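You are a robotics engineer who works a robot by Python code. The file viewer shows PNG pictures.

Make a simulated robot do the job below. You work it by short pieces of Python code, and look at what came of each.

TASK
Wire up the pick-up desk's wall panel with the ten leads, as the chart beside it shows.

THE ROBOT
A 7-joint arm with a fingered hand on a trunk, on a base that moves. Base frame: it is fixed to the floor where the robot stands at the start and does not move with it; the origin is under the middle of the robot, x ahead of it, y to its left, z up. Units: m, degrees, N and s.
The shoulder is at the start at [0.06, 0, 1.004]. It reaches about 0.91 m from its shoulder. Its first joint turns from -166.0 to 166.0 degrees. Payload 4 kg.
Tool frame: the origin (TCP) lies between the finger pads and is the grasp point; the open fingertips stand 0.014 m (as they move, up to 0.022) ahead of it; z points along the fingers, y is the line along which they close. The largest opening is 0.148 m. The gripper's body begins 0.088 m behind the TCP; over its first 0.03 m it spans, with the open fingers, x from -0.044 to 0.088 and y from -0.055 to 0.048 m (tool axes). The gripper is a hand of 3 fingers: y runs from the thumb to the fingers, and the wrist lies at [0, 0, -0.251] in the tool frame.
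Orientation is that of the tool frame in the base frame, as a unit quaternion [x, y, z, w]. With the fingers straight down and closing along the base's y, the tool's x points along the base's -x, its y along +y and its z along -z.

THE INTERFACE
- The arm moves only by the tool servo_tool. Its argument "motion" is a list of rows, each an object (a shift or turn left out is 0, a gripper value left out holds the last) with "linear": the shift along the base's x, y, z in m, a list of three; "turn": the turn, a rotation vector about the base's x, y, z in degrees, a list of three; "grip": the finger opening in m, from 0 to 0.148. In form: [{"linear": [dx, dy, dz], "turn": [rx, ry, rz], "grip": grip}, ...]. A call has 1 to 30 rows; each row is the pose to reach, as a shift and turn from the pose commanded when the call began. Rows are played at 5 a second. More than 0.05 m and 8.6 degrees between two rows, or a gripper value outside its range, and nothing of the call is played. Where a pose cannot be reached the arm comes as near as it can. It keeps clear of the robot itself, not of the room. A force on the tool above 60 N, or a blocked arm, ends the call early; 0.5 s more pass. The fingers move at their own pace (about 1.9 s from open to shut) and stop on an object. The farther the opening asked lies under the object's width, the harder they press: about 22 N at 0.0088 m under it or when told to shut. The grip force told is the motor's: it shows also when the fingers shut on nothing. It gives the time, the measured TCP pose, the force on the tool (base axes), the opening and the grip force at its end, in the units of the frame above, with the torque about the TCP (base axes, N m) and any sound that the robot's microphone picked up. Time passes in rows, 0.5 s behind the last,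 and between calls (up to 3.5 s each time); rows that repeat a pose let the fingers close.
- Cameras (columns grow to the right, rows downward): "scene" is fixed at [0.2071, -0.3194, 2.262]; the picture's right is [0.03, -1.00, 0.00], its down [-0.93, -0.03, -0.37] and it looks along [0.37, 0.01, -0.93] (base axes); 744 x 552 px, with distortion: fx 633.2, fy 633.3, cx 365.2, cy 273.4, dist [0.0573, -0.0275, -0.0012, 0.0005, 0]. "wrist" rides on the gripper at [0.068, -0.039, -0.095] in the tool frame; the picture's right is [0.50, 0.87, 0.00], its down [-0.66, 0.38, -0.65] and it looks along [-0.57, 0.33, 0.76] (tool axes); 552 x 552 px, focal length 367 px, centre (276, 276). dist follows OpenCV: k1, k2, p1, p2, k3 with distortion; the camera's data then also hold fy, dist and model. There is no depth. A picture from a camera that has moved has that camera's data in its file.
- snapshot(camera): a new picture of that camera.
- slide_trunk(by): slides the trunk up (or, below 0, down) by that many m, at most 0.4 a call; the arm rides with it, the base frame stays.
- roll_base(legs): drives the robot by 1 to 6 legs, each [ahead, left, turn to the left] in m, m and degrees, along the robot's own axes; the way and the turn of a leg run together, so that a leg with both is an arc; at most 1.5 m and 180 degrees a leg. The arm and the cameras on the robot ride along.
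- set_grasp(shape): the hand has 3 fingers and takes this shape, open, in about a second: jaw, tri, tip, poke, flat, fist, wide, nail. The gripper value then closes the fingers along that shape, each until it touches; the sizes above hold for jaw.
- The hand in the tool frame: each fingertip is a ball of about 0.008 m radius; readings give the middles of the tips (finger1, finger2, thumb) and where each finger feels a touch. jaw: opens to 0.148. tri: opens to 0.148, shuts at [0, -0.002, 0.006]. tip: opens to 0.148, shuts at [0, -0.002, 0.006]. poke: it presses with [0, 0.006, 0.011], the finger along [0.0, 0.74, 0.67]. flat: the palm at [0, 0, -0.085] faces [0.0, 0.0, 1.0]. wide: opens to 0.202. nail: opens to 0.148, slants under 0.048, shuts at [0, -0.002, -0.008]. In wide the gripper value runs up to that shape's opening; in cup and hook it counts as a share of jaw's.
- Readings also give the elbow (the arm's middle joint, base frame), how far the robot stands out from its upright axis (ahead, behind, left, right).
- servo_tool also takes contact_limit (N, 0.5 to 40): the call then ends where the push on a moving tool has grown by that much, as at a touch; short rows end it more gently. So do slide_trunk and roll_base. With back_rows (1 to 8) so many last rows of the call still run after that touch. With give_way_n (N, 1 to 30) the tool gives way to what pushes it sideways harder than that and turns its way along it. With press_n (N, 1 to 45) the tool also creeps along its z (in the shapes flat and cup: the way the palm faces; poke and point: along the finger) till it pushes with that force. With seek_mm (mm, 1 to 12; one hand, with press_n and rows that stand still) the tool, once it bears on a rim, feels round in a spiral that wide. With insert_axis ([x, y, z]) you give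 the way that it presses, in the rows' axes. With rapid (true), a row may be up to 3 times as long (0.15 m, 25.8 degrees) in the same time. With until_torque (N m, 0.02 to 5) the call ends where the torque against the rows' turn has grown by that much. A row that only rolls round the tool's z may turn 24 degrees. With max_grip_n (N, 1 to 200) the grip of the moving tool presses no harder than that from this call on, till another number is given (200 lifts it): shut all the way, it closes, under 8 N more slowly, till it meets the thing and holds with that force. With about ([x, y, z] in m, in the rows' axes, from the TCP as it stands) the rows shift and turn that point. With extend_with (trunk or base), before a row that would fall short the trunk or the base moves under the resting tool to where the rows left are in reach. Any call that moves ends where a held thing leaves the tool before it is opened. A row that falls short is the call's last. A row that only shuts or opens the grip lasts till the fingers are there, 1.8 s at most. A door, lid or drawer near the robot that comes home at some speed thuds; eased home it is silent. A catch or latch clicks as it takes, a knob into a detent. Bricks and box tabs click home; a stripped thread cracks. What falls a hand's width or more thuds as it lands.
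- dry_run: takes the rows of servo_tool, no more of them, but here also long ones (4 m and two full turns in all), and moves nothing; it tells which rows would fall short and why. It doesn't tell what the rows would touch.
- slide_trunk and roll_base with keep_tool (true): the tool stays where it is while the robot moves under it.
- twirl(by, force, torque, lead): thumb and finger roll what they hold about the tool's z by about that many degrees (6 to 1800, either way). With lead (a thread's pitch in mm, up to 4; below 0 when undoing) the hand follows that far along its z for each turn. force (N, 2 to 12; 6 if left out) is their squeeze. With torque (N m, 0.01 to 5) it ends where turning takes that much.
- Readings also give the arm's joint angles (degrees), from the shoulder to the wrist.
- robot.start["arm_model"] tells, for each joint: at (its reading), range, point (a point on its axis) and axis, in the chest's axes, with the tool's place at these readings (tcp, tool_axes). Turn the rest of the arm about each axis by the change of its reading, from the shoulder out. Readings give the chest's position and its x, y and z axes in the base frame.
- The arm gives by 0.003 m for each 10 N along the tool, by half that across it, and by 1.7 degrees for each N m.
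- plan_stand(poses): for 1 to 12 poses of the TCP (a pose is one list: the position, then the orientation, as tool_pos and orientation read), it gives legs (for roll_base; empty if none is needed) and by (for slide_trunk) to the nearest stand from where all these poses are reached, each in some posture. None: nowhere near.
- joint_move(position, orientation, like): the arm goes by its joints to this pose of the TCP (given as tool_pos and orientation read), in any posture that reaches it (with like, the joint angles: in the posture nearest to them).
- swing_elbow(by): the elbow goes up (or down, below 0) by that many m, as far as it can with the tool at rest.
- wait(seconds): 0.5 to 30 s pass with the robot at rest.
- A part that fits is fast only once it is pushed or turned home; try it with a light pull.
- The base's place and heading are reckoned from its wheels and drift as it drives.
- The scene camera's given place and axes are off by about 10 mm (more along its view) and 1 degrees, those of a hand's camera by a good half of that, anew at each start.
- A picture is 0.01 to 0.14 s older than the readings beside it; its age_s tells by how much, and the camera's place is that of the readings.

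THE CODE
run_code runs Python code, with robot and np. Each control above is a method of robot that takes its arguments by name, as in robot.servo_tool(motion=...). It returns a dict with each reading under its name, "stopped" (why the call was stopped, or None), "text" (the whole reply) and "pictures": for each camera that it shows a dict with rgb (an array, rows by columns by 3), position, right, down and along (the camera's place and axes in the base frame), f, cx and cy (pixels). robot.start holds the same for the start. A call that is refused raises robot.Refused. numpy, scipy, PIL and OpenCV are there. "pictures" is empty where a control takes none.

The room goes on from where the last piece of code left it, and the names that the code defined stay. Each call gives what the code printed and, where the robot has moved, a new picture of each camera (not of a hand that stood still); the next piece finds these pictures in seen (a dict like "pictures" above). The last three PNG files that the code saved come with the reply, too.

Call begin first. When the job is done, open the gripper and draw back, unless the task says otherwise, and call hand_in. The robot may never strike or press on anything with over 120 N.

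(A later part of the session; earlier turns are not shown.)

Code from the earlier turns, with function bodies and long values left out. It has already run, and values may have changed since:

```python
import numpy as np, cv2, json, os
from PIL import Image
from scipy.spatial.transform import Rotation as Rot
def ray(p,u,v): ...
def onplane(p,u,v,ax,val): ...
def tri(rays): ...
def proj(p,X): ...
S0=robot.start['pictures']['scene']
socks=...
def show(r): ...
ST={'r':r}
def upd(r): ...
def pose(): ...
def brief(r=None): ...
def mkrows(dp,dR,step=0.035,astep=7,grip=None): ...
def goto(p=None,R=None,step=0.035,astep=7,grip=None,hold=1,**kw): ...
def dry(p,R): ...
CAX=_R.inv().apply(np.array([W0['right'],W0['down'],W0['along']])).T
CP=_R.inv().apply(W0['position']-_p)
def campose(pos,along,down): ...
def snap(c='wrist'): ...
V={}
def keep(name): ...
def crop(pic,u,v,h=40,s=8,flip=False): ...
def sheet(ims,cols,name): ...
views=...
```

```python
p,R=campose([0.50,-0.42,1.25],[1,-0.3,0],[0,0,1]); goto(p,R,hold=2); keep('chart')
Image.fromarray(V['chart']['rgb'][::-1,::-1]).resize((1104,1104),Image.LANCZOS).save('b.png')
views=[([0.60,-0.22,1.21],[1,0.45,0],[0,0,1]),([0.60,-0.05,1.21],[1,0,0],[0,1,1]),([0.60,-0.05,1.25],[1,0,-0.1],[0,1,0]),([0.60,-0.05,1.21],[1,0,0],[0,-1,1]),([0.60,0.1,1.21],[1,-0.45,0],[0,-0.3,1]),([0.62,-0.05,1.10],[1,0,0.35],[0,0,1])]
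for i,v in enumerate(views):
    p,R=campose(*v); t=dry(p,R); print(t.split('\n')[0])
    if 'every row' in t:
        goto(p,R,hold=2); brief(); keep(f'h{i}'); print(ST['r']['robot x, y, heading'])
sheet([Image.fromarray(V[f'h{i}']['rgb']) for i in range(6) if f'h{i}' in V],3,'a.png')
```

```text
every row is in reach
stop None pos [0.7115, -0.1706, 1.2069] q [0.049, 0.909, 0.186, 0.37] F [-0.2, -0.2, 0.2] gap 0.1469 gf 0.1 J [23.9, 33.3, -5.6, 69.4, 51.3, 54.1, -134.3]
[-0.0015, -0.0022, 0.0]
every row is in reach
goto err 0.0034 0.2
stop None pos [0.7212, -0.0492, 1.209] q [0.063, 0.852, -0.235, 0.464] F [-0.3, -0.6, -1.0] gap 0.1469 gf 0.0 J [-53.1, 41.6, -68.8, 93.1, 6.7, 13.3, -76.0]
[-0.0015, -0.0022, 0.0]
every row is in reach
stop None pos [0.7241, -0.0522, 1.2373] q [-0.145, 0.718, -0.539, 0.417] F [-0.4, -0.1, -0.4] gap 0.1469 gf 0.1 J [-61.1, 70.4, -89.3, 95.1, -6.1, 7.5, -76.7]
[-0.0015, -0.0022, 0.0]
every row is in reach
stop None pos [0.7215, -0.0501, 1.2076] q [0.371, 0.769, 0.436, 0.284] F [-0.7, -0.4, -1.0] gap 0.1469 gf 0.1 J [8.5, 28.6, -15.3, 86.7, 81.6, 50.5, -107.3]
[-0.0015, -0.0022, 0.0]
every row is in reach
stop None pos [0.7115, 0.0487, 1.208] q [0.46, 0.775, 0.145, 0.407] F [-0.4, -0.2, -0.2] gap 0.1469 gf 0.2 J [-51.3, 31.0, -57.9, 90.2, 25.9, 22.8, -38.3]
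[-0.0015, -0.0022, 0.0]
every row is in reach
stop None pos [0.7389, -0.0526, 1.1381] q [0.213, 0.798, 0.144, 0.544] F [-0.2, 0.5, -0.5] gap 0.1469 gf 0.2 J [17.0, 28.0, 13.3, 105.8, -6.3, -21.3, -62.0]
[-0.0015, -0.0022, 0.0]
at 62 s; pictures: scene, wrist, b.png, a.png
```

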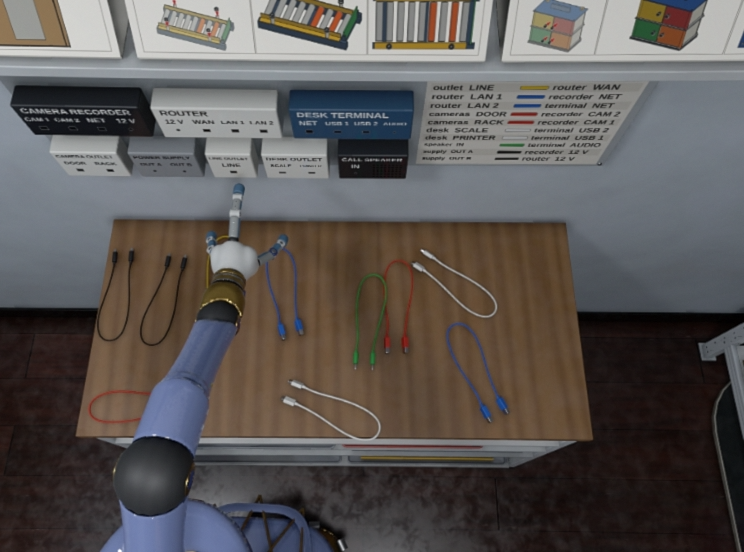

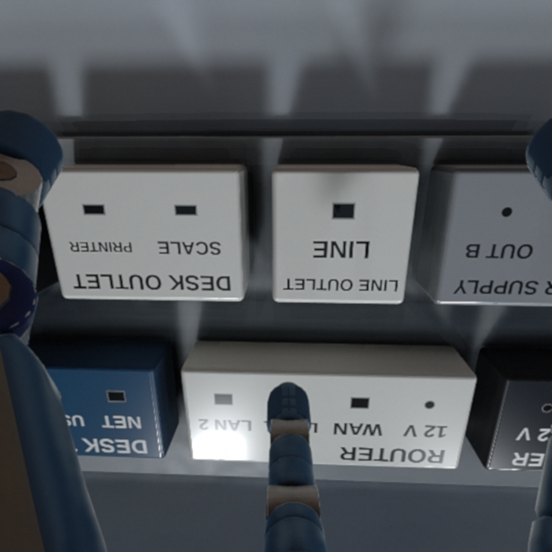

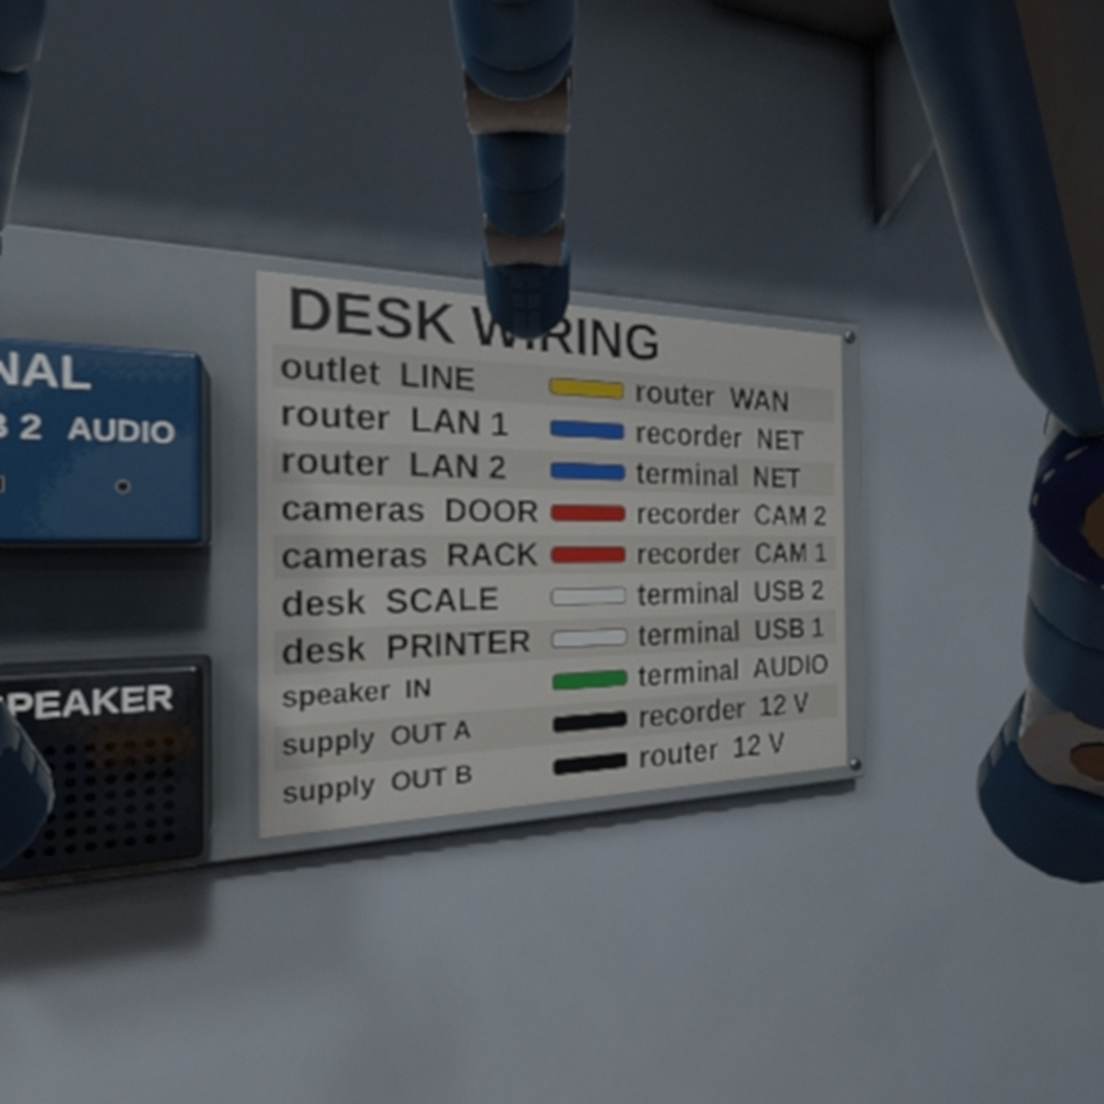

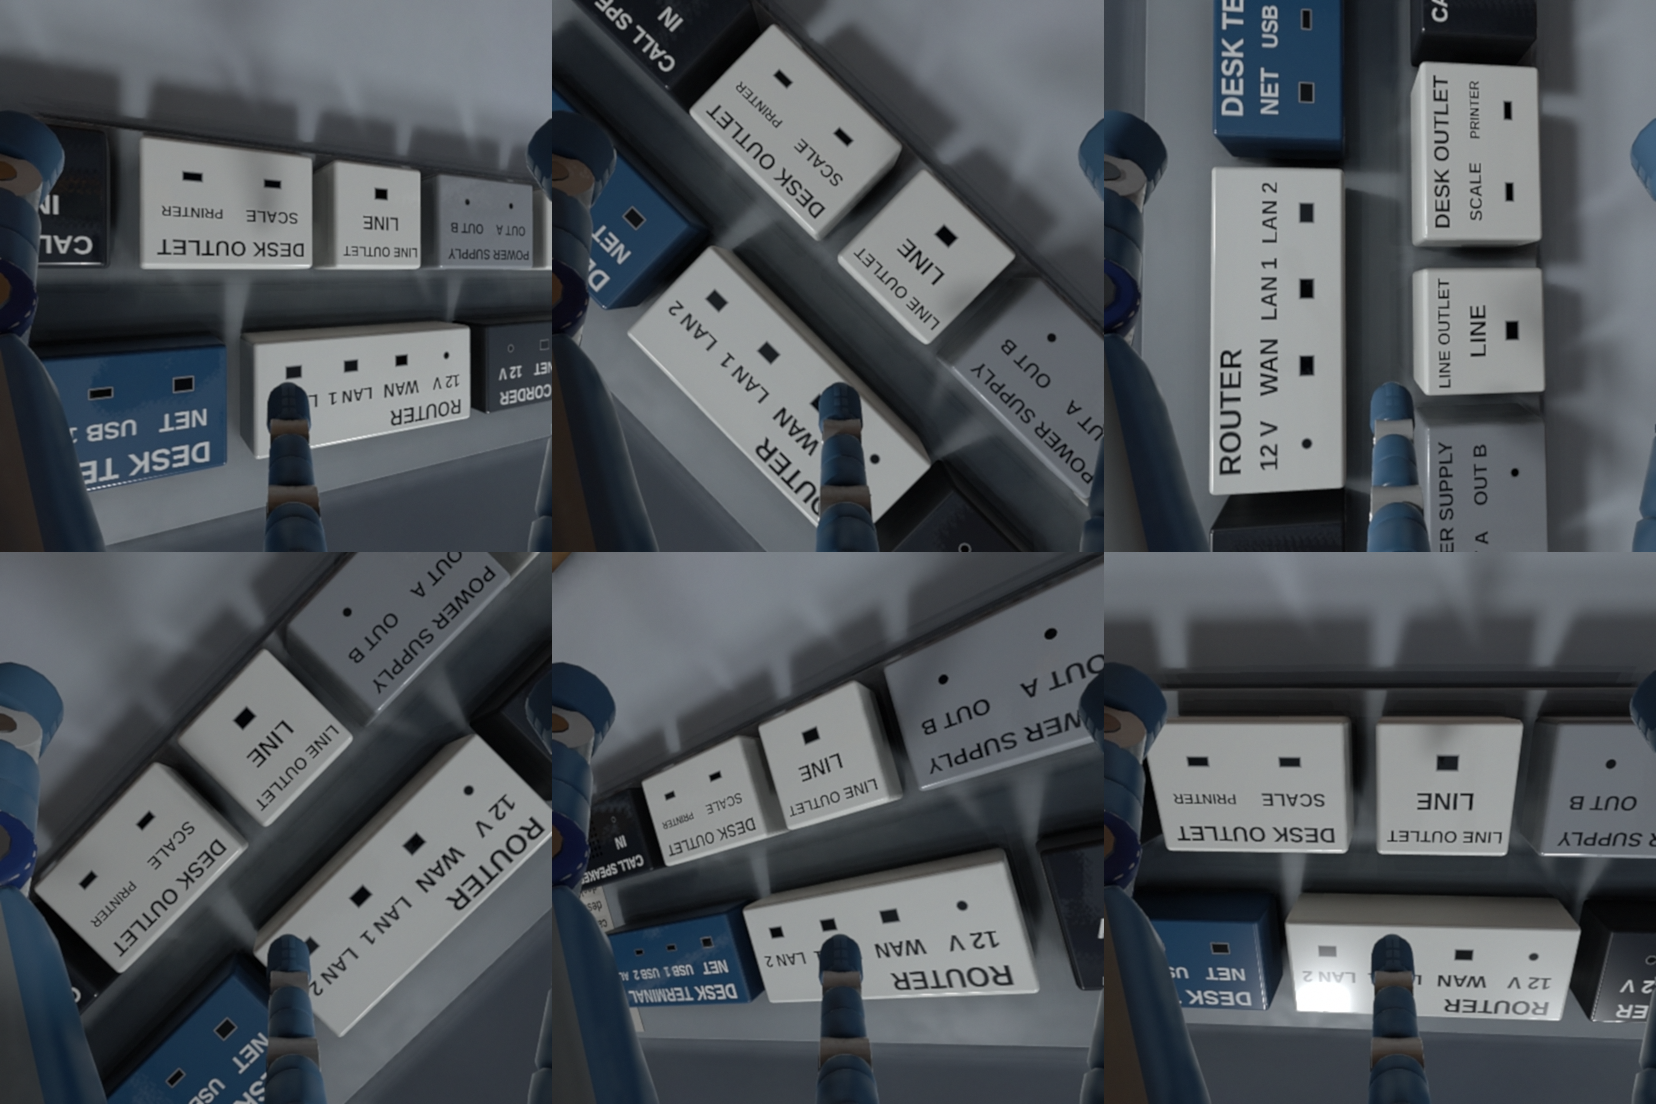

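```python
obs0={
'p1':dict(spk=(91,181),printer=(195,179),scale=(266,178),line=(386,177),outb=(510,175),usb2=(68,350),usb1=(127,350),tnet=(187,350),lan2=(286,351),lan1=(349,351),wan=(412,352),ro12=(476,352)),
'q0':dict(outb=(179,183),outa=(255,182),rack=(371,180),door=(450,178),wan=(84,366),ro12=(148,366),r12=(255,367),rnet=(321,367),cam2=(389,367),cam1=(457,367)),
'q1':dict(outa=(148,149),rack=(310,145),door=(421,143),r12=(149,408),rnet=(241,409),cam2=(336,410),cam1=(432,411)),
'q2':dict(line=(139,149),outb=(316,145),outa=(426,142),lan1=(90,403),wan=(179,404),r12=(425,405),rnet=(522,406)),
'q3':dict(printer=(118,157),scale=(219,155),line=(392,151),tnet=(109,402),lan2=(250,403),lan1=(339,404),wan=(431,404),ro12=(524,405)),
'q4':dict(spk=(264,157),printer=(418,155),audio=(143,399),usb2=(229,401),tnet=(405,403)),
'q5':dict(spk=(327,186),printer=(438,184),scale=(514,183),audio=(240,361),usb2=(303,361),usb1=(366,361),tnet=(430,362),lan2=(536,362)),
'h0':dict(printer=(192,177),scale=(272,184),line=(381,194),outb=(467,202),outa=(511,206),usb1=(101,393),tnet=(183,384),lan2=(294,372),lan1=(351,365),wan=(401,360),ro12=(446,355)),
'h1':dict(printer=(231,79),scale=(291,136),line=(394,236),outb=(499,338),tnet=(82,217),lan2=(164,299),lan1=(216,352),ro12=(322,459)),
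'h2':dict(usb1=(202,19),tnet=(202,92),lan2=(202,213),lan1=(202,289),wan=(202,365),ro12=(202,443),printer=(404,110),scale=(405,191),line=(408,330),outb=(411,472)),
'h3':dict(outb=(347,60),line=(245,166),scale=(146,268),printer=(88,328),ro12=(468,238),wan=(414,291),lan1=(361,344),tnet=(225,476),usb1=(175,525)),
'h4':dict(outa=(498,81),outb=(391,127),line=(259,183),scale=(163,224),printer=(118,243),ro12=(410,353),wan=(338,364),lan2=(224,380)),
'h5':dict(printer=(93,210),scale=(185,210),line=(344,211),outb=(506,212),tnet=(116,396),lan2=(223,399),wan=(359,403),ro12=(429,405)),
}
def refine(pic,u,v,h):
    g=pic['rgb'].astype(float).mean(2)
    for it in range(2):
        u0,v0=int(round(u)),int(round(v))
        w=g[max(0,v0-h):v0+h+1,max(0,u0-h):u0+h+1]
        if w.shape!=(2*h+1,2*h+1): return u,v
        bg=np.median(np.r_[w[0],w[-1],w[:,0],w[:,-1]])
        if bg>75:
            m=np.clip((bg-w)/(bg-w.min())-0.25,0,0.5)
        else:
            m=np.clip((w-bg)/(w.max()-bg)-0.25,0,0.4)
        yy,xx=np.mgrid[-h:h+1,-h:h+1]
        u=u0+(m*xx).sum()/m.sum();v=v0+(m*yy).sum()/m.sum()
    return u,v
obs=[]
for k,d in obs0.items():
    for n,(u,v) in d.items():
        h=(17 if k in('q1','q2','q3','q4') else 14) if n not in('spk','audio','outa','outb','r12','ro12') else 11
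        uu,vv=refine(V[k],u,v,h)
        if np.hypot(uu-u,vv-v)>2: uu,vv=u,v
        obs.append((k,n,uu,vv))
names=list(socks)
def camRT(pic):
    return np.array(pic['position']),np.array([pic['right'],pic['down'],pic['along']]).T
from scipy.optimize import least_squares
X0=np.array([tri([ray(V[k],u,v) for k,n,u,v in obs if n==nn])[0] for nn in names])
def res(x):
    dR=Rot.from_rotvec(x[:3]).as_matrix();dt=x[3:6];f=x[6];X=x[9:].reshape(-1,3);out=[]
    for k,n,u,v in obs:
        o,M=camRT(V[k]);c=(M@dR).T@(X[names.index(n)]-o-M@dt)
        out+=[275.5+x[7]+f*c[0]/c[2]-u,275.5+x[8]+f*c[1]/c[2]-v]
    out+=[(f-367)/1,x[7]/0.5,x[8]/0.5]
    return np.array(out)
s=least_squares(res,np.r_[np.zeros(6),367,0,0,X0.ravel()],loss='soft_l1',x_scale='jac')
print(np.degrees(s.x[:3]),s.x[3:9],np.std(s.fun))
SO={n:s.x[9:].reshape(-1,3)[i] for i,n in enumerate(names)}
for n in SO: print(n,SO[n])
for k in obs0: 
    rr=s.fun[:-3].reshape(-1,2)[[o[0]==k for o in obs]]; print(k,rr.mean(0),rr.std(0))
```

```text
[-0.2522  0.043   0.3993] [ -0.0064  -0.0049   0.0016 367.5719  -0.119    0.1534] 0.6423628148252133
cam1 [0.8341 0.2951 1.2775]
cam2 [0.8441 0.2475 1.2802]
rnet [0.8488 0.1953 1.2804]
r12 [0.8514 0.1434 1.2804]
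ro12 [0.8539 0.0579 1.28  ]
wan [0.8559 0.0059 1.2797]
lan1 [ 0.8582 -0.0461  1.2798]
lan2 [ 0.8604 -0.098   1.2798]
tnet [ 0.8639 -0.1818  1.28  ]
usb1 [ 0.8671 -0.2343  1.2802]
usb2 [ 0.8674 -0.2854  1.2799]
audio [ 0.8735 -0.3381  1.2809]
door [0.8504 0.2975 1.1337]
rack [0.8482 0.235  1.1352]
outa [0.8502 0.145  1.1352]
outb [0.8526 0.085  1.135 ]
line [ 0.8566 -0.015   1.1349]
scale [ 0.861  -0.115   1.1346]
printer [ 0.8633 -0.1747  1.1348]
spk [ 0.8658 -0.2646  1.1356]
p1 [ 0.3137 -0.7107] [0.3397 0.4307]
q0 [-0.315   0.6419] [0.4988 0.2561]
q1 [ 0.101 -0.914] [0.2961 0.6142]
q2 [0.5893 0.0501] [0.6075 0.5221]
q3 [-0.3884  1.1978] [0.29  0.279]
q4 [-0.8226 -0.39  ] [0.3381 0.2899]
q5 [0.5071 0.2912] [0.4908 0.3458]
h0 [-0.4004 -0.373 ] [0.2827 0.1591]
h1 [0.5431 0.4832] [0.3492 0.417 ]
h2 [ 0.0403 -0.3326] [0.2907 0.2541]
h3 [-0.1244 -0.6863] [0.5892 0.6277]
h4 [0.0602 0.6278] [0.1905 0.5065]
h5 [-0.1175  0.292 ] [0.2402 0.3404]
at 62 s; pictures: none, as the robot has not moved
```

```python
vk=list(obs0)
up=[n in('cam1','cam2','rnet','r12','ro12','wan','lan1','lan2','tnet','usb1','usb2','audio') for n in names]
def mkX(x):
    phi,d,z0,z1=x[9:13];t=x[13:33]
    n=np.array([np.cos(phi),np.sin(phi),0]);l=np.array([-np.sin(phi),np.cos(phi),0])
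    return np.array([n*d+l*t[i]+np.array([0,0,z1 if up[i] else z0]) for i in range(20)])
def res(x):
    dR=Rot.from_rotvec(x[:3]).as_matrix();dt=x[3:6];f=x[6];X=mkX(x);out=[];E=x[33:].reshape(-1,6)
    for k,n,u,v in obs:
        o,M=camRT(V[k]);e=E[vk.index(k)];M=M@Rot.from_rotvec(e[3:]).as_matrix();c=(M@dR).T@(X[names.index(n)]-o-M@dt-e[:3])
        out+=[(275.5+x[7]+f*c[0]/c[2]-u)/0.3,(275.5+x[8]+f*c[1]/c[2]-v)/0.3]
    out+=[(f-367)/0.3,x[7]/0.3,x[8]/0.3]
    return np.r_[out,(E[:,:3]/0.0004).ravel(),(E[:,3:]/0.001).ravel()]
s=least_squares(res,np.r_[np.zeros(6),367,0,0,0.045,0.856,1.135,1.28,[SO[n][1]-0.04 for n in names],np.zeros(6*len(vk))],loss='soft_l1',x_scale='jac')
print(np.degrees(s.x[:3]),s.x[3:9],np.degrees(s.x[9]),s.x[10:13],np.std(s.fun))
print(s.x[13:33]); print(s.x[33:].reshape(-1,6)*1000)
CAL=dict(dR=Rot.from_rotvec(s.x[:3]).as_matrix(),dt=s.x[3:6].copy())
PHI=s.x[9];WD=s.x[10];SO={n:mkX(s.x)[i] for i,n in enumerate(names)}
WN=np.array([np.cos(PHI),np.sin(PHI),0]);WL=np.array([-np.sin(PHI),np.cos(PHI),0]);UP=np.array([0,0,1.])
def fix(pic):
    if pic.get('fixed'): return pic
    o,M=camRT(pic);q=dict(pic);q['position']=o+M@CAL['dt'];M=M@CAL['dR'];q['right'],q['down'],q['along']=M.T;q['cx']=q['cy']=275.5;q['fixed']=True
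    return q
CP0,CAX0=CP.copy(),CAX.copy()
# better nominal mount from many views
CP0=np.mean([V[k]['tR'].inv().apply(V[k]['position']-V[k]['tp']) for k in V],0)
CAX0=Rot.from_matrix([V[k]['tR'].inv().as_matrix()@camRT(V[k])[1] for k in V]).mean().as_matrix()
print(CP0,CAX0,np.std([V[k]['tR'].inv().apply(V[k]['position']-V[k]['tp']) for k in V],0))
CP=CP0+CAX0@CAL['dt'];CAX=CAX0@CAL['dR'];print(CP,CAX)
def keep(name):
    pic=fix(snap('wrist')); pic['tp'],pic['tR']=pose(); pic['base']=ST['r']['robot x, y, heading']; V[name]=pic; return pic
for k in V: V[k]=fix(V[k])
TC=dict(position=CP,right=CAX[:,0],down=CAX[:,1],along=CAX[:,2],f=367.,cx=275.5,cy=275.5)
print(proj(TC,[-0.071,0.041,0.006]),proj(TC,[0,0,0]))
```

```text
[-0.3063 -0.0905  0.3401] [ -0.0056  -0.0054   0.0021 366.9866  -0.0554   0.032 ] 2.350300973647841 [0.8557 1.1348 1.2799] 0.6669764504235624
[ 0.2649  0.2133  0.1609  0.1089  0.0229 -0.0291 -0.0812 -0.1331 -0.2171 -0.2692 -0.3209 -0.373   0.26    0.1999  0.1099  0.0499 -0.0501 -0.1502 -0.2102
 -0.3002]
[[ 0.8165  0.2247 -0.3833  0.5772  0.608   1.3062]
 [-0.1933  0.0069  0.1183 -0.2636 -0.2089 -0.6658]
 [-0.1347  0.0406 -0.9347  0.7367 -0.1722 -0.1527]
 [-0.8201  0.3289  0.0491  0.0354  0.2798  0.1412]
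 [-0.2748 -0.3453  0.6983 -0.8181 -0.1393  0.8663]
 [-0.2057 -0.7388 -0.1304  0.2132 -0.5223  0.148 ]
 [-0.1832  0.2511  0.1603 -0.4507  0.4409 -0.1229]
 [ 0.3123 -0.2371 -0.1267  0.3132  0.1917  0.0489]
 [ 0.6478  0.4727  0.0122 -0.2634  0.0511 -0.6102]
 [ 0.1903 -0.1406 -0.0568  0.1976 -0.0617 -0.3035]
 [-1.0747  0.1867 -0.2779  0.2984 -0.2658  0.9863]
 [ 0.569  -0.1401  0.3318 -0.4712  0.0424 -0.0902]
 [ 0.1843 -0.106   0.3161 -0.1369 -0.1832 -1.1615]]
[ 0.0677 -0.0386 -0.0942] [[ 0.5001 -0.6551 -0.5663]
 [ 0.866   0.3788  0.3265]
 [ 0.0006 -0.6537  0.7568]] [0.0007 0.0007 0.0008]
[ 0.0673 -0.0448 -0.0891] [[ 0.4953 -0.6551 -0.5706]
 [ 0.8687  0.3719  0.3272]
 [-0.0021 -0.6577  0.7533]]
[287.5294 398.644 ] [292.0522 281.9886]
at 62 s; pictures: none, as the robot has not moved
```

```python
def Rxyz(x=None,y=None,z=None):
    z=np.array(z,float);z/=np.linalg.norm(z)
    if x is not None:
        x=np.array(x,float);x-=z*(x@z);x/=np.linalg.norm(x);y=np.cross(z,x)
    else:
        y=np.array(y,float);y-=z*(y@z);y/=np.linalg.norm(y);x=np.cross(y,z)
    return Rot.from_matrix(np.array([x,y,z]).T)
p=np.array([0.50,-0.2,1.35]);R=Rxyz(x=[0,0,-1],z=[1,0,0]);print(dry(p,R))
goto([0.62,-0.1,1.2],None)
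goto(p,R)
R=Rxyz(x=[0.37,0,-0.93],z=[0.75,-0.5,0.3]);p=np.array([0.42,-0.33,1.78]);print(dry(p,R))
```

```text
every row is in reach
fingertips at the last pose, as now bent (base frame): [[0.505, -0.157, 1.279], [0.505, -0.157, 1.421], [0.505, -0.28, 1.35]]
every row is in reach
fingertips at the last pose, as now bent (base frame): [[0.47, -0.299, 1.727], [0.417, -0.299, 1.858], [0.383, -0.404, 1.768]]
at 65 s; pictures: scene, wrist
```

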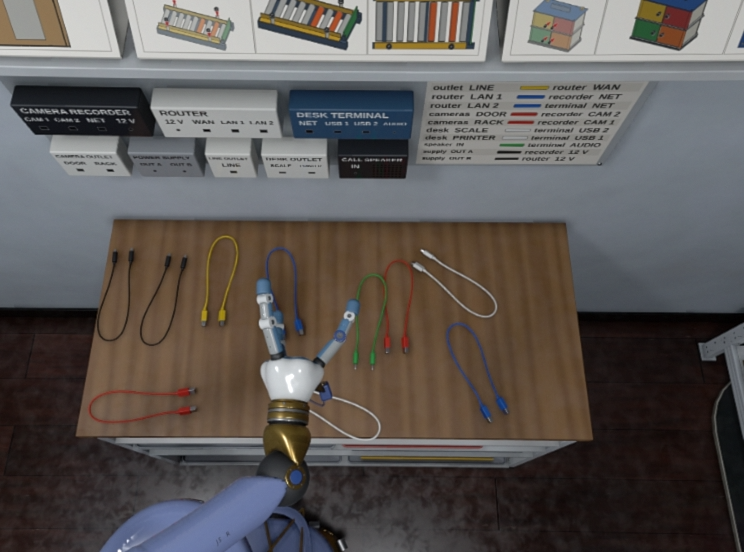

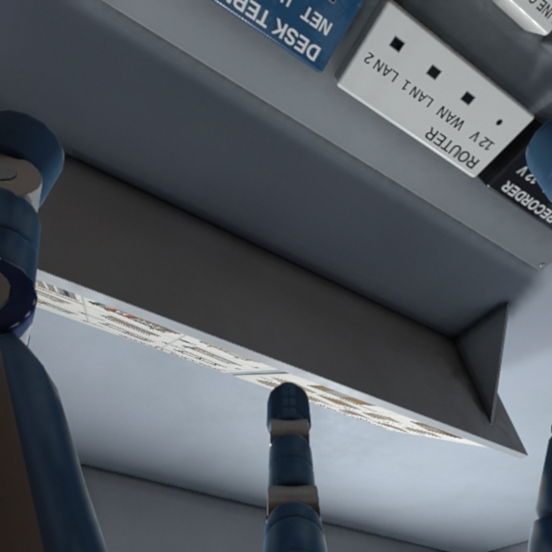

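```python
w=keep('shelf')
for uv in [(100,302),(240,357),(400,412),(526,455)]:
    o,d=ray(w,*uv)
    # find point on ray that projects onto the scene edge line v~75
    ts=np.linspace(0.1,1,900);P=[proj(S0,o+d*t) for t in ts]
    i=np.argmin([abs(q[1]-77) for q in P]);print(o+d*ts[i],P[i])
print(onplane(w,460,338,0,0.90))
goto(p,R)
ims=[];iw=[]
for shape in ['jaw','tip','tri','nail']:
    upd(robot.set_grasp(shape=shape))
    upd(robot.servo_tool(motion=[{'grip':0.02}]*2))
    sc=snap('scene');u,v=proj(sc,pose()[0]+pose()[1].apply([0,0,-0.06]));ims.append(crop(sc,u,v,130,2));iw.append(Image.fromarray(snap()['rgb']).resize((520,520)))
sheet(ims+iw,4,'a.png')
```

```text
[ 0.7064 -0.2684  1.639 ] [337.0573  76.6771]
[ 0.6971 -0.0902  1.6415] [186.8354  76.6806]
[0.6891 0.1723 1.6354] [-35.2868  76.8942]
[0.6813 0.4497 1.629 ] [-269.0413   77.1974]
[0.9    0.3893 1.6122]
at 85 s; pictures: scene, wrist
```

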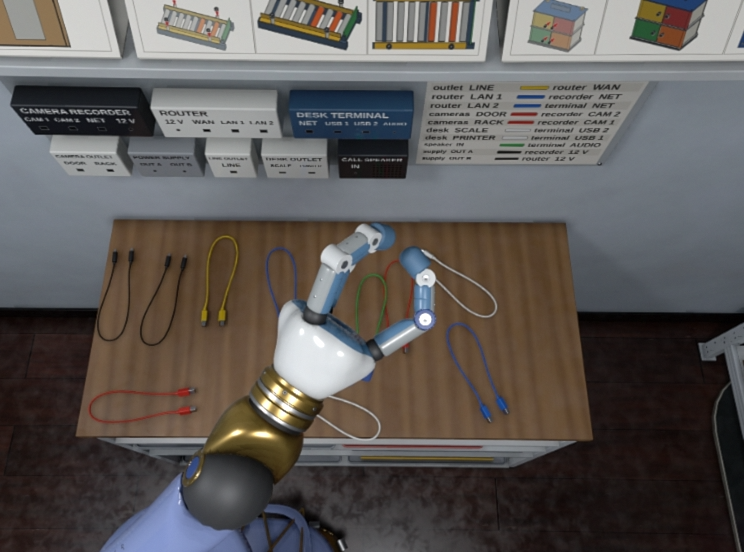

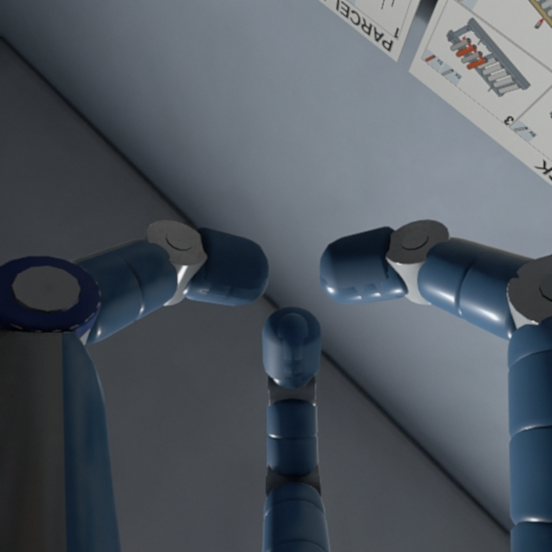

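View /workdir/runs/start0/a.png

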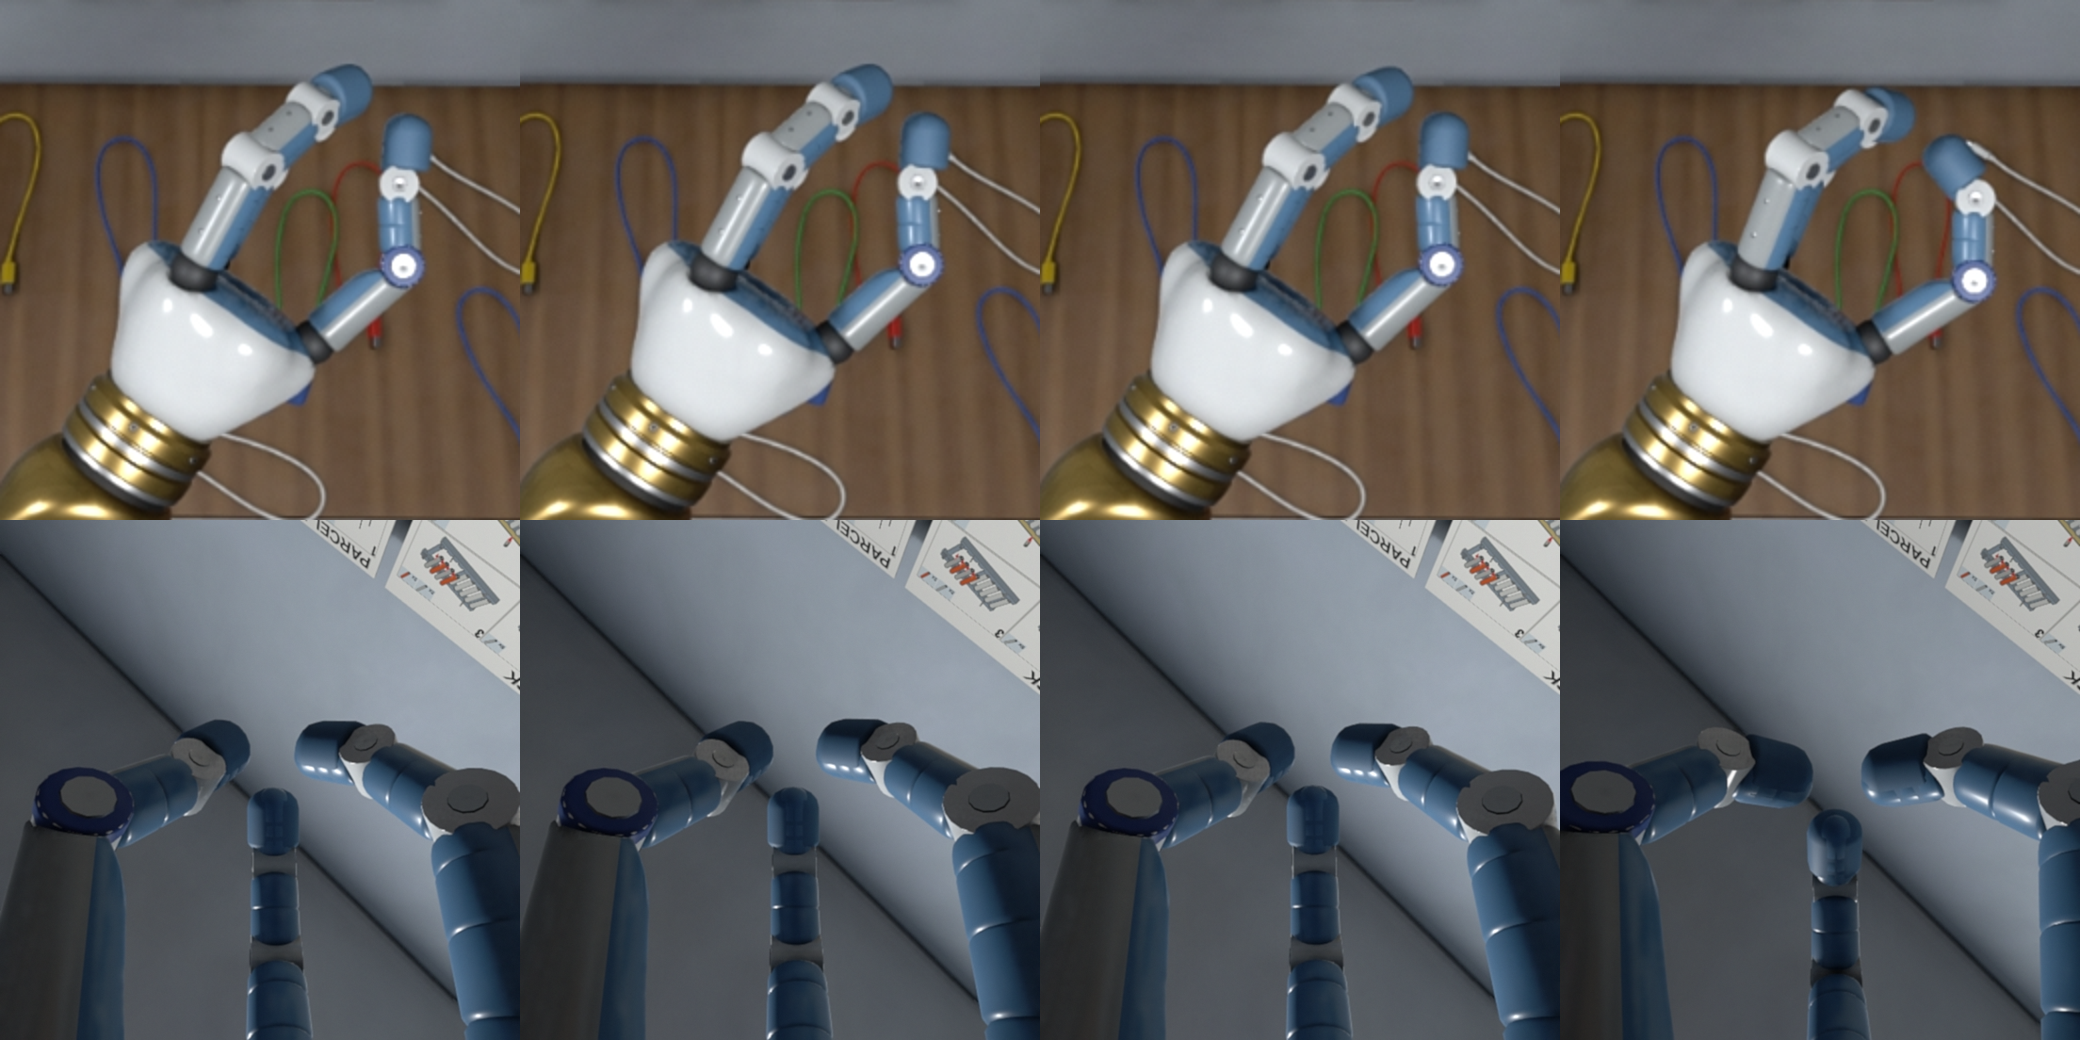

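```python
upd(robot.set_grasp(shape='jaw'))
goto([0.5,-0.2,1.35],Rxyz(x=[0,0,-1],z=[1,0,0]))
def lookat(target,along,down,dist):
    a=np.array(along,float);a/=np.linalg.norm(a)
    return campose(np.array(target)-a*dist,a,down)
p,R=lookat([0.64,0.07,0.81],[0.5,0,-0.866],[1,0,0],0.18);print(p,dry(p,R))
goto(p+[0,0,0.1],R);goto(p,R);brief();keep('y0')
Image.fromarray(V['y0']['rgb']).crop((150,100,400,400)).rotate(180).resize((1000,1200),Image.BICUBIC).save('a.png')
```

```text
[0.6119 0.0754 0.8629] every row is in reach
fingertips at the last pose, as now bent (base frame): [[0.57, 0.145, 0.867], [0.691, 0.074, 0.844], [0.57, 0.002, 0.867]]
goto err 0.0041 0.2
stop None pos [0.6116, 0.0762, 0.8643] q [0.255, 0.962, -0.024, -0.093] F [-0.9, -0.3, -0.6] gap 0.1478 gf 0.1 J [149.1, -74.5, 126.4, 61.0, -126.9, -78.8, 102.3]
at 94 s; pictures: scene, wrist, a.png
```

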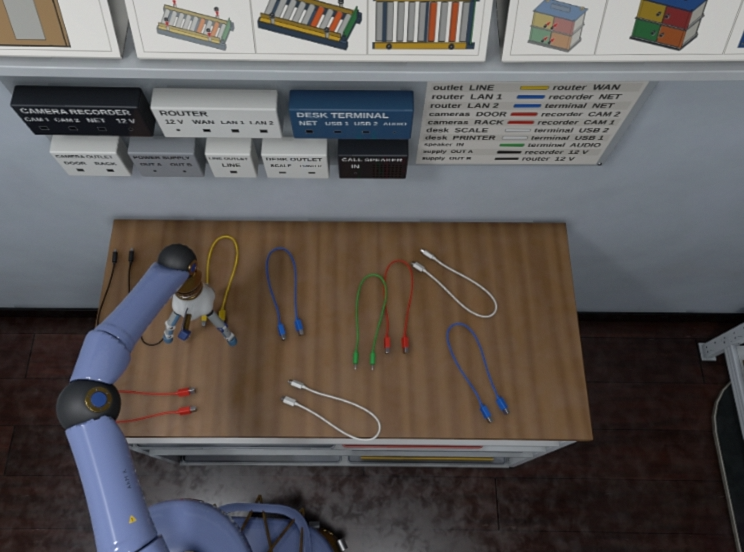

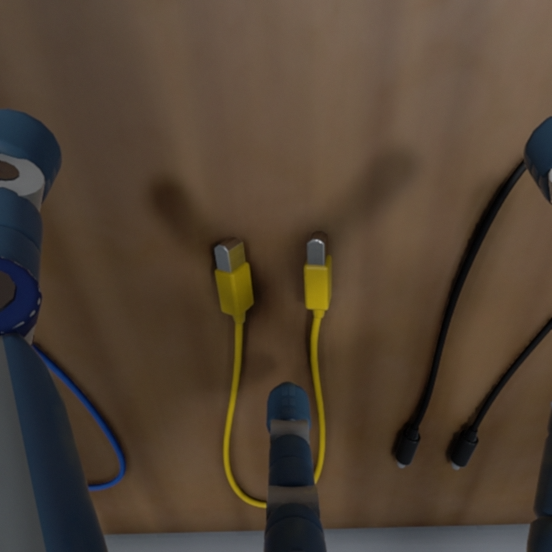

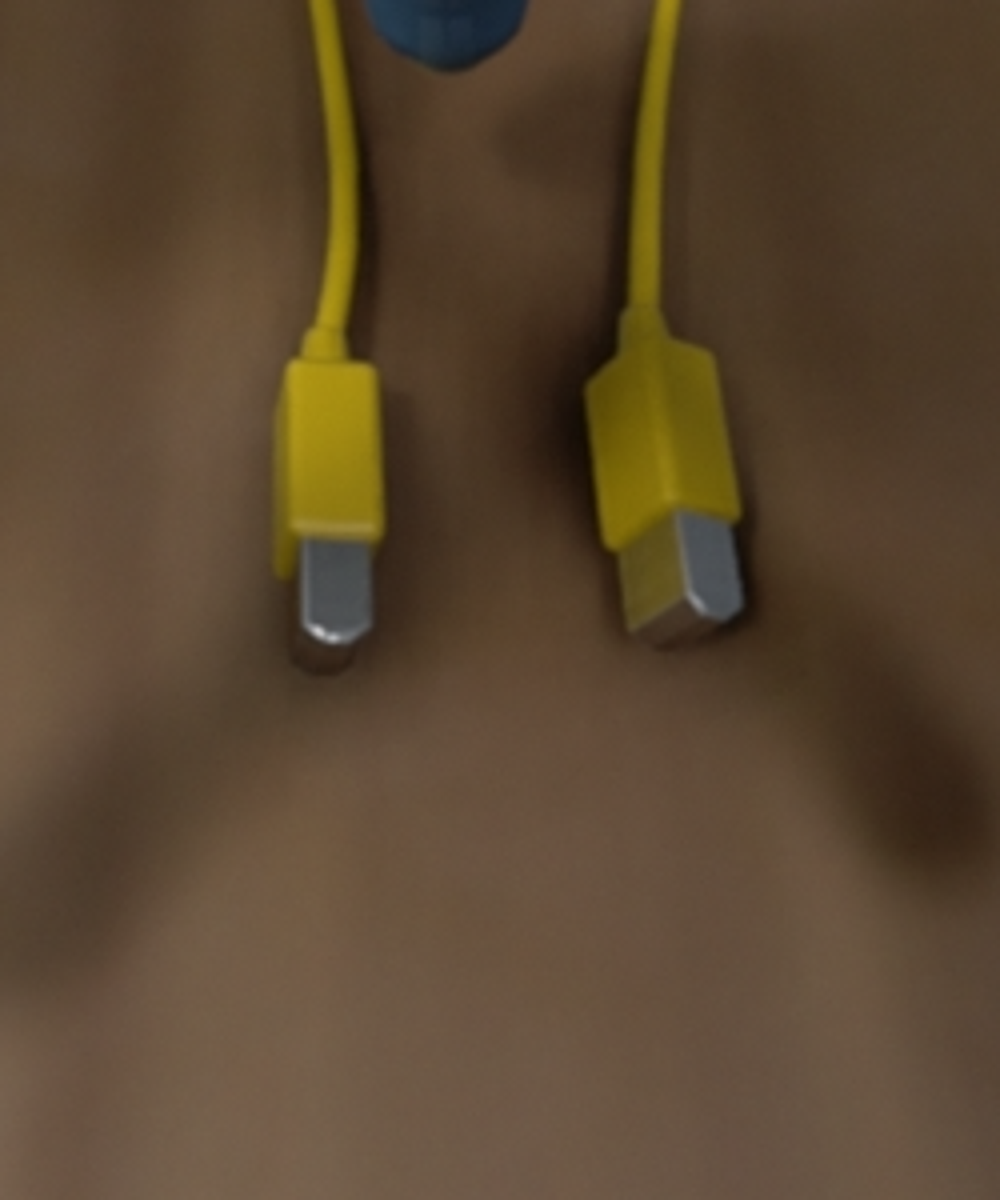

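```python
AM=robot.start['arm_model'];Q0=np.array(AM['at']);RNG=np.array(AM['range']);PT=np.array(AM['point']);AXS=np.array(AM['axis']);AXS/=np.linalg.norm(AXS,axis=1)[:,None]
def rodr(a,t):
    K=np.array([[0,-a[2],a[1]],[a[2],0,-a[0]],[-a[1],a[0],0]]);return np.eye(3)+np.sin(t)*K+(1-np.cos(t))*K@K
def fk(q):
    R=np.eye(3);t=np.zeros(3);pts=[];ax=[]
    for i in range(7):
        pts.append(R@PT[i]+t);ax.append(R@AXS[i])
        Ri=rodr(AXS[i],np.radians(q[i]-Q0[i]));t=R@(PT[i]-Ri@PT[i])+t;R=R@Ri
    return R@np.array(AM['tcp'])+t,R@np.array(AM['tool_axes']).T,np.array(pts),np.array(ax)
def chest():
    r=ST['r'];return np.array(r['chest position']),np.array(r['chest axes']).T
c,C=chest();f=fk(ST['r']['joint angles']);print(c+C@f[0],pose()[0],c+C@f[2][3],ST['r']['elbow'],np.degrees((Rot.from_matrix(C@f[1])*pose()[1].inv()).magnitude()))
def ik(p,R,q0,c=None,C=None,iters=60,qpref=None):
    if c is None: c,C=chest()
    if C is None: C=np.eye(3)
    pt=C.T@(np.array(p)-c);Rt=C.T@R.as_matrix();q=np.array(q0,float)
    for i in range(iters):
        x,M,P,A=fk(q);e=np.r_[pt-x,0.25*Rot.from_matrix(Rt@M.T).as_rotvec()]
        if np.linalg.norm(e)<2e-4: break
        J=np.r_[np.cross(A,x-P).T,0.25*A.T]
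        n=np.linalg.norm(e); 
        if n>0.15: e*=0.15/n
        dq=J.T@np.linalg.solve(J@J.T+1e-3*np.eye(6),e)
        q=np.clip(q+np.degrees(dq),RNG[:,0]+2,RNG[:,1]-2)
    x,M,P,A=fk(q);e=np.r_[pt-x,0.25*Rot.from_matrix(Rt@M.T).as_rotvec()]
    return q,np.linalg.norm(e),c+P@C.T
def iks(p,R,n=30,c=None,seed=0):
    rg=np.random.default_rng(seed);out=[]
    for i in range(n):
        q0=np.array([0,30,0,80,0,40,0])+rg.uniform(-1,1,7)*[70,30,80,30,150,70,160]
        q,e,P=ik(p,R,np.clip(q0,RNG[:,0],RNG[:,1]),c)
        if e<1.5e-3: out.append((min(np.min(q-RNG[:,0]),np.min(RNG[:,1]-q)),q,P))
    out.sort(key=lambda a:-a[0]);return out
goto(pose()[0]+[-0.05,0,0.2])
p,R=lookat([0.64,0.07,0.81],[0.5,0,-0.866],[1,0,0],0.18)
for m,q,P in iks(p+[-0.05,0,0.2],R)[:6]: print(round(m),q.round(),P[3])
print(ST['r']['text'])
```

```text
[0.6125 0.0761 0.8658] [0.6116 0.0762 0.8643] [0.3588 0.1443 1.213 ] [0.3554, 0.1407, 1.2144] 0.09171101436702135
goto err 0.0057 0.1
34 [-11.  39.  -5.  71.   4.  81. -55.] [0.2957 0.0412 1.3842]
34 [-12.  39.  -7.  71.   6.  81. -56.] [0.2951 0.0462 1.3839]
33 [-16.  39. -14.  71.   9.  82. -58.] [0.2937 0.0578 1.3827]
33 [  7.  41.  26.  71. -14.  82. -42.] [ 0.3055 -0.0156  1.3774]
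33 [  8.  41.  27.  71. -14.  82. -42.] [ 0.3059 -0.0165  1.3769]
33 [  8.  41.  28.  71. -15.  82. -42.] [ 0.3062 -0.0194  1.3764]
time: 95.3
tool_pos: [0.5633, 0.0804, 1.0677]
orientation: [0.255, 0.962, -0.024, -0.092]
contact_force: [1.0, -0.5, -0.6]
torque: [-0.03, 0.05, -0.02]
finger_gap: 0.1478
gripper_force: 0.0
shape: jaw
fingertips: [[0.0715, 0.0413, 0.006], [-0.0709, 0.0415, 0.0059], [0.0004, -0.0813, 0.0061]]
joint angles: [138.5, -55.2, 112.2, 70.6, -133.8, -94.3, 99.9]
elbow: [0.2939, 0.1615, 1.3248]
joints allow a turn about the tool's z of: [80.0, -280.0]
trunk travel left (down, up): [-0.579, 0.011]
robot x, y, heading: [-0.0015, -0.0022, 0.0]
stands out: [0.664, 0.285, 0.308, 0.261]
chest position: [0.0007, -0.0001, 1.1438]
chest axes: [[1.0, 0.0, -0.0003], [0.0, 1.0, -0.0002], [0.0003, 0.0002, 1.0]]
at 95 s; pictures: scene, wrist
```

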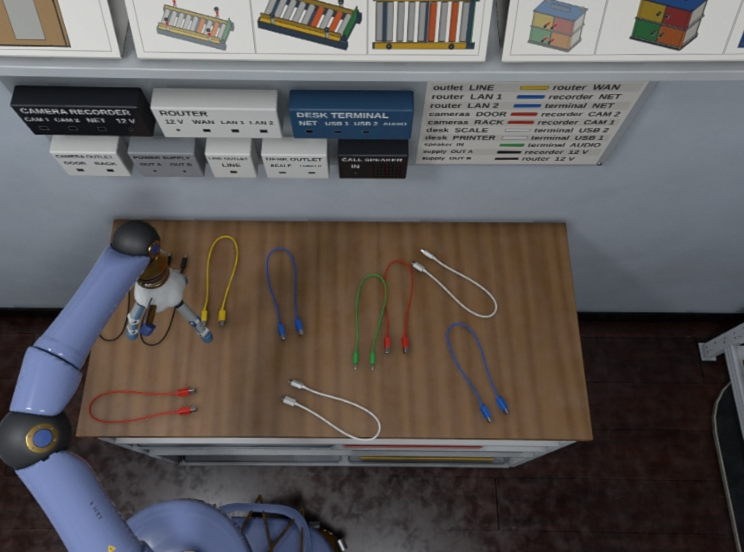

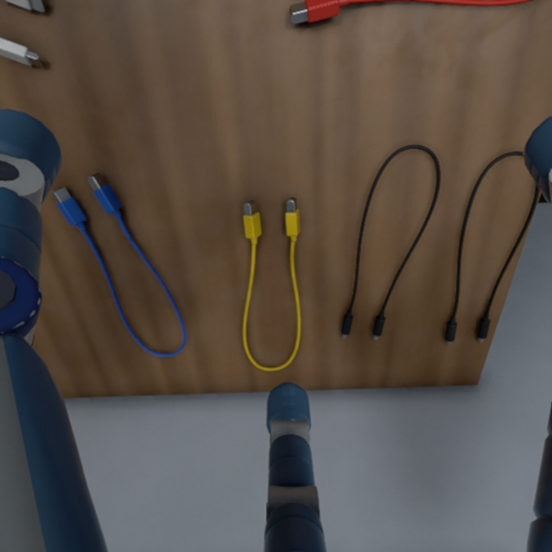

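```python
def jmove(p,R,like):
    return upd(robot.joint_move(position=[float(x) for x in p],orientation=[float(x) for x in R.as_quat()],like=[float(x) for x in like]))
goto([0.45,0.05,1.12])
r=jmove([0.46,0.05,1.12],R,[0,25,0,80,0,85,-55]);brief();print(r['text'][:300])
p,R=lookat([0.64,0.07,0.81],[0.45,0.5,-0.7],[1,1,0],0.17);print(p);goto(p+[0,0,0.05],R);goto(p,R);brief();keep('y1')
p,R=lookat([0.64,0.07,0.81],[0.0,0.7,-0.7],[0,1,0],0.17);print(p);goto(p,R);brief();keep('y2')
sheet([crop(V[k],276,276,110,4) for k in ('y1','y2')],2,'a.png')
```

```text
stop None pos [0.4604, 0.0511, 1.12] q [0.256, 0.962, -0.027, -0.094] F [0.1, 0.6, 0.1] gap 0.1478 gf 0.0 J [-3.6, 17.8, 3.5, 94.2, 0.2, 79.1, -53.1]
time: 100.6
tool_pos: [0.4604, 0.0511, 1.12]
orientation: [0.256, 0.962, -0.027, -0.094]
contact_force: [0.1, 0.6, 0.1]
torque: [0.02, -0.01, 0.0]
finger_gap: 0.1478
gripper_force: 0.0
shape: jaw
fingertips: [[0.0715, 0.0413, 0.006], [-0.0709, 0.0415, 0.0059], [0.0004, -0.0813, 0.0061]]
joint angles
[0.6142 0.0492 0.8477]
stop None pos [0.613, 0.048, 0.848] q [-0.133, 0.991, 0.034, 0.004] F [-0.1, -0.9, -0.1] gap 0.1478 gf 0.1 J [4.3, 57.1, 12.1, 78.4, -8.7, 45.4, -96.8]
[0.6346 0.0363 0.8467]
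stop None pos [0.6356, 0.0365, 0.8461] q [-0.503, 0.864, 0.028, 0.018] F [0.5, -0.5, 0.0] gap 0.1478 gf 0.1 J [10.8, 61.7, 22.4, 71.9, -20.8, 49.9, -136.4]
at 106 s; pictures: scene, wrist, a.png
```

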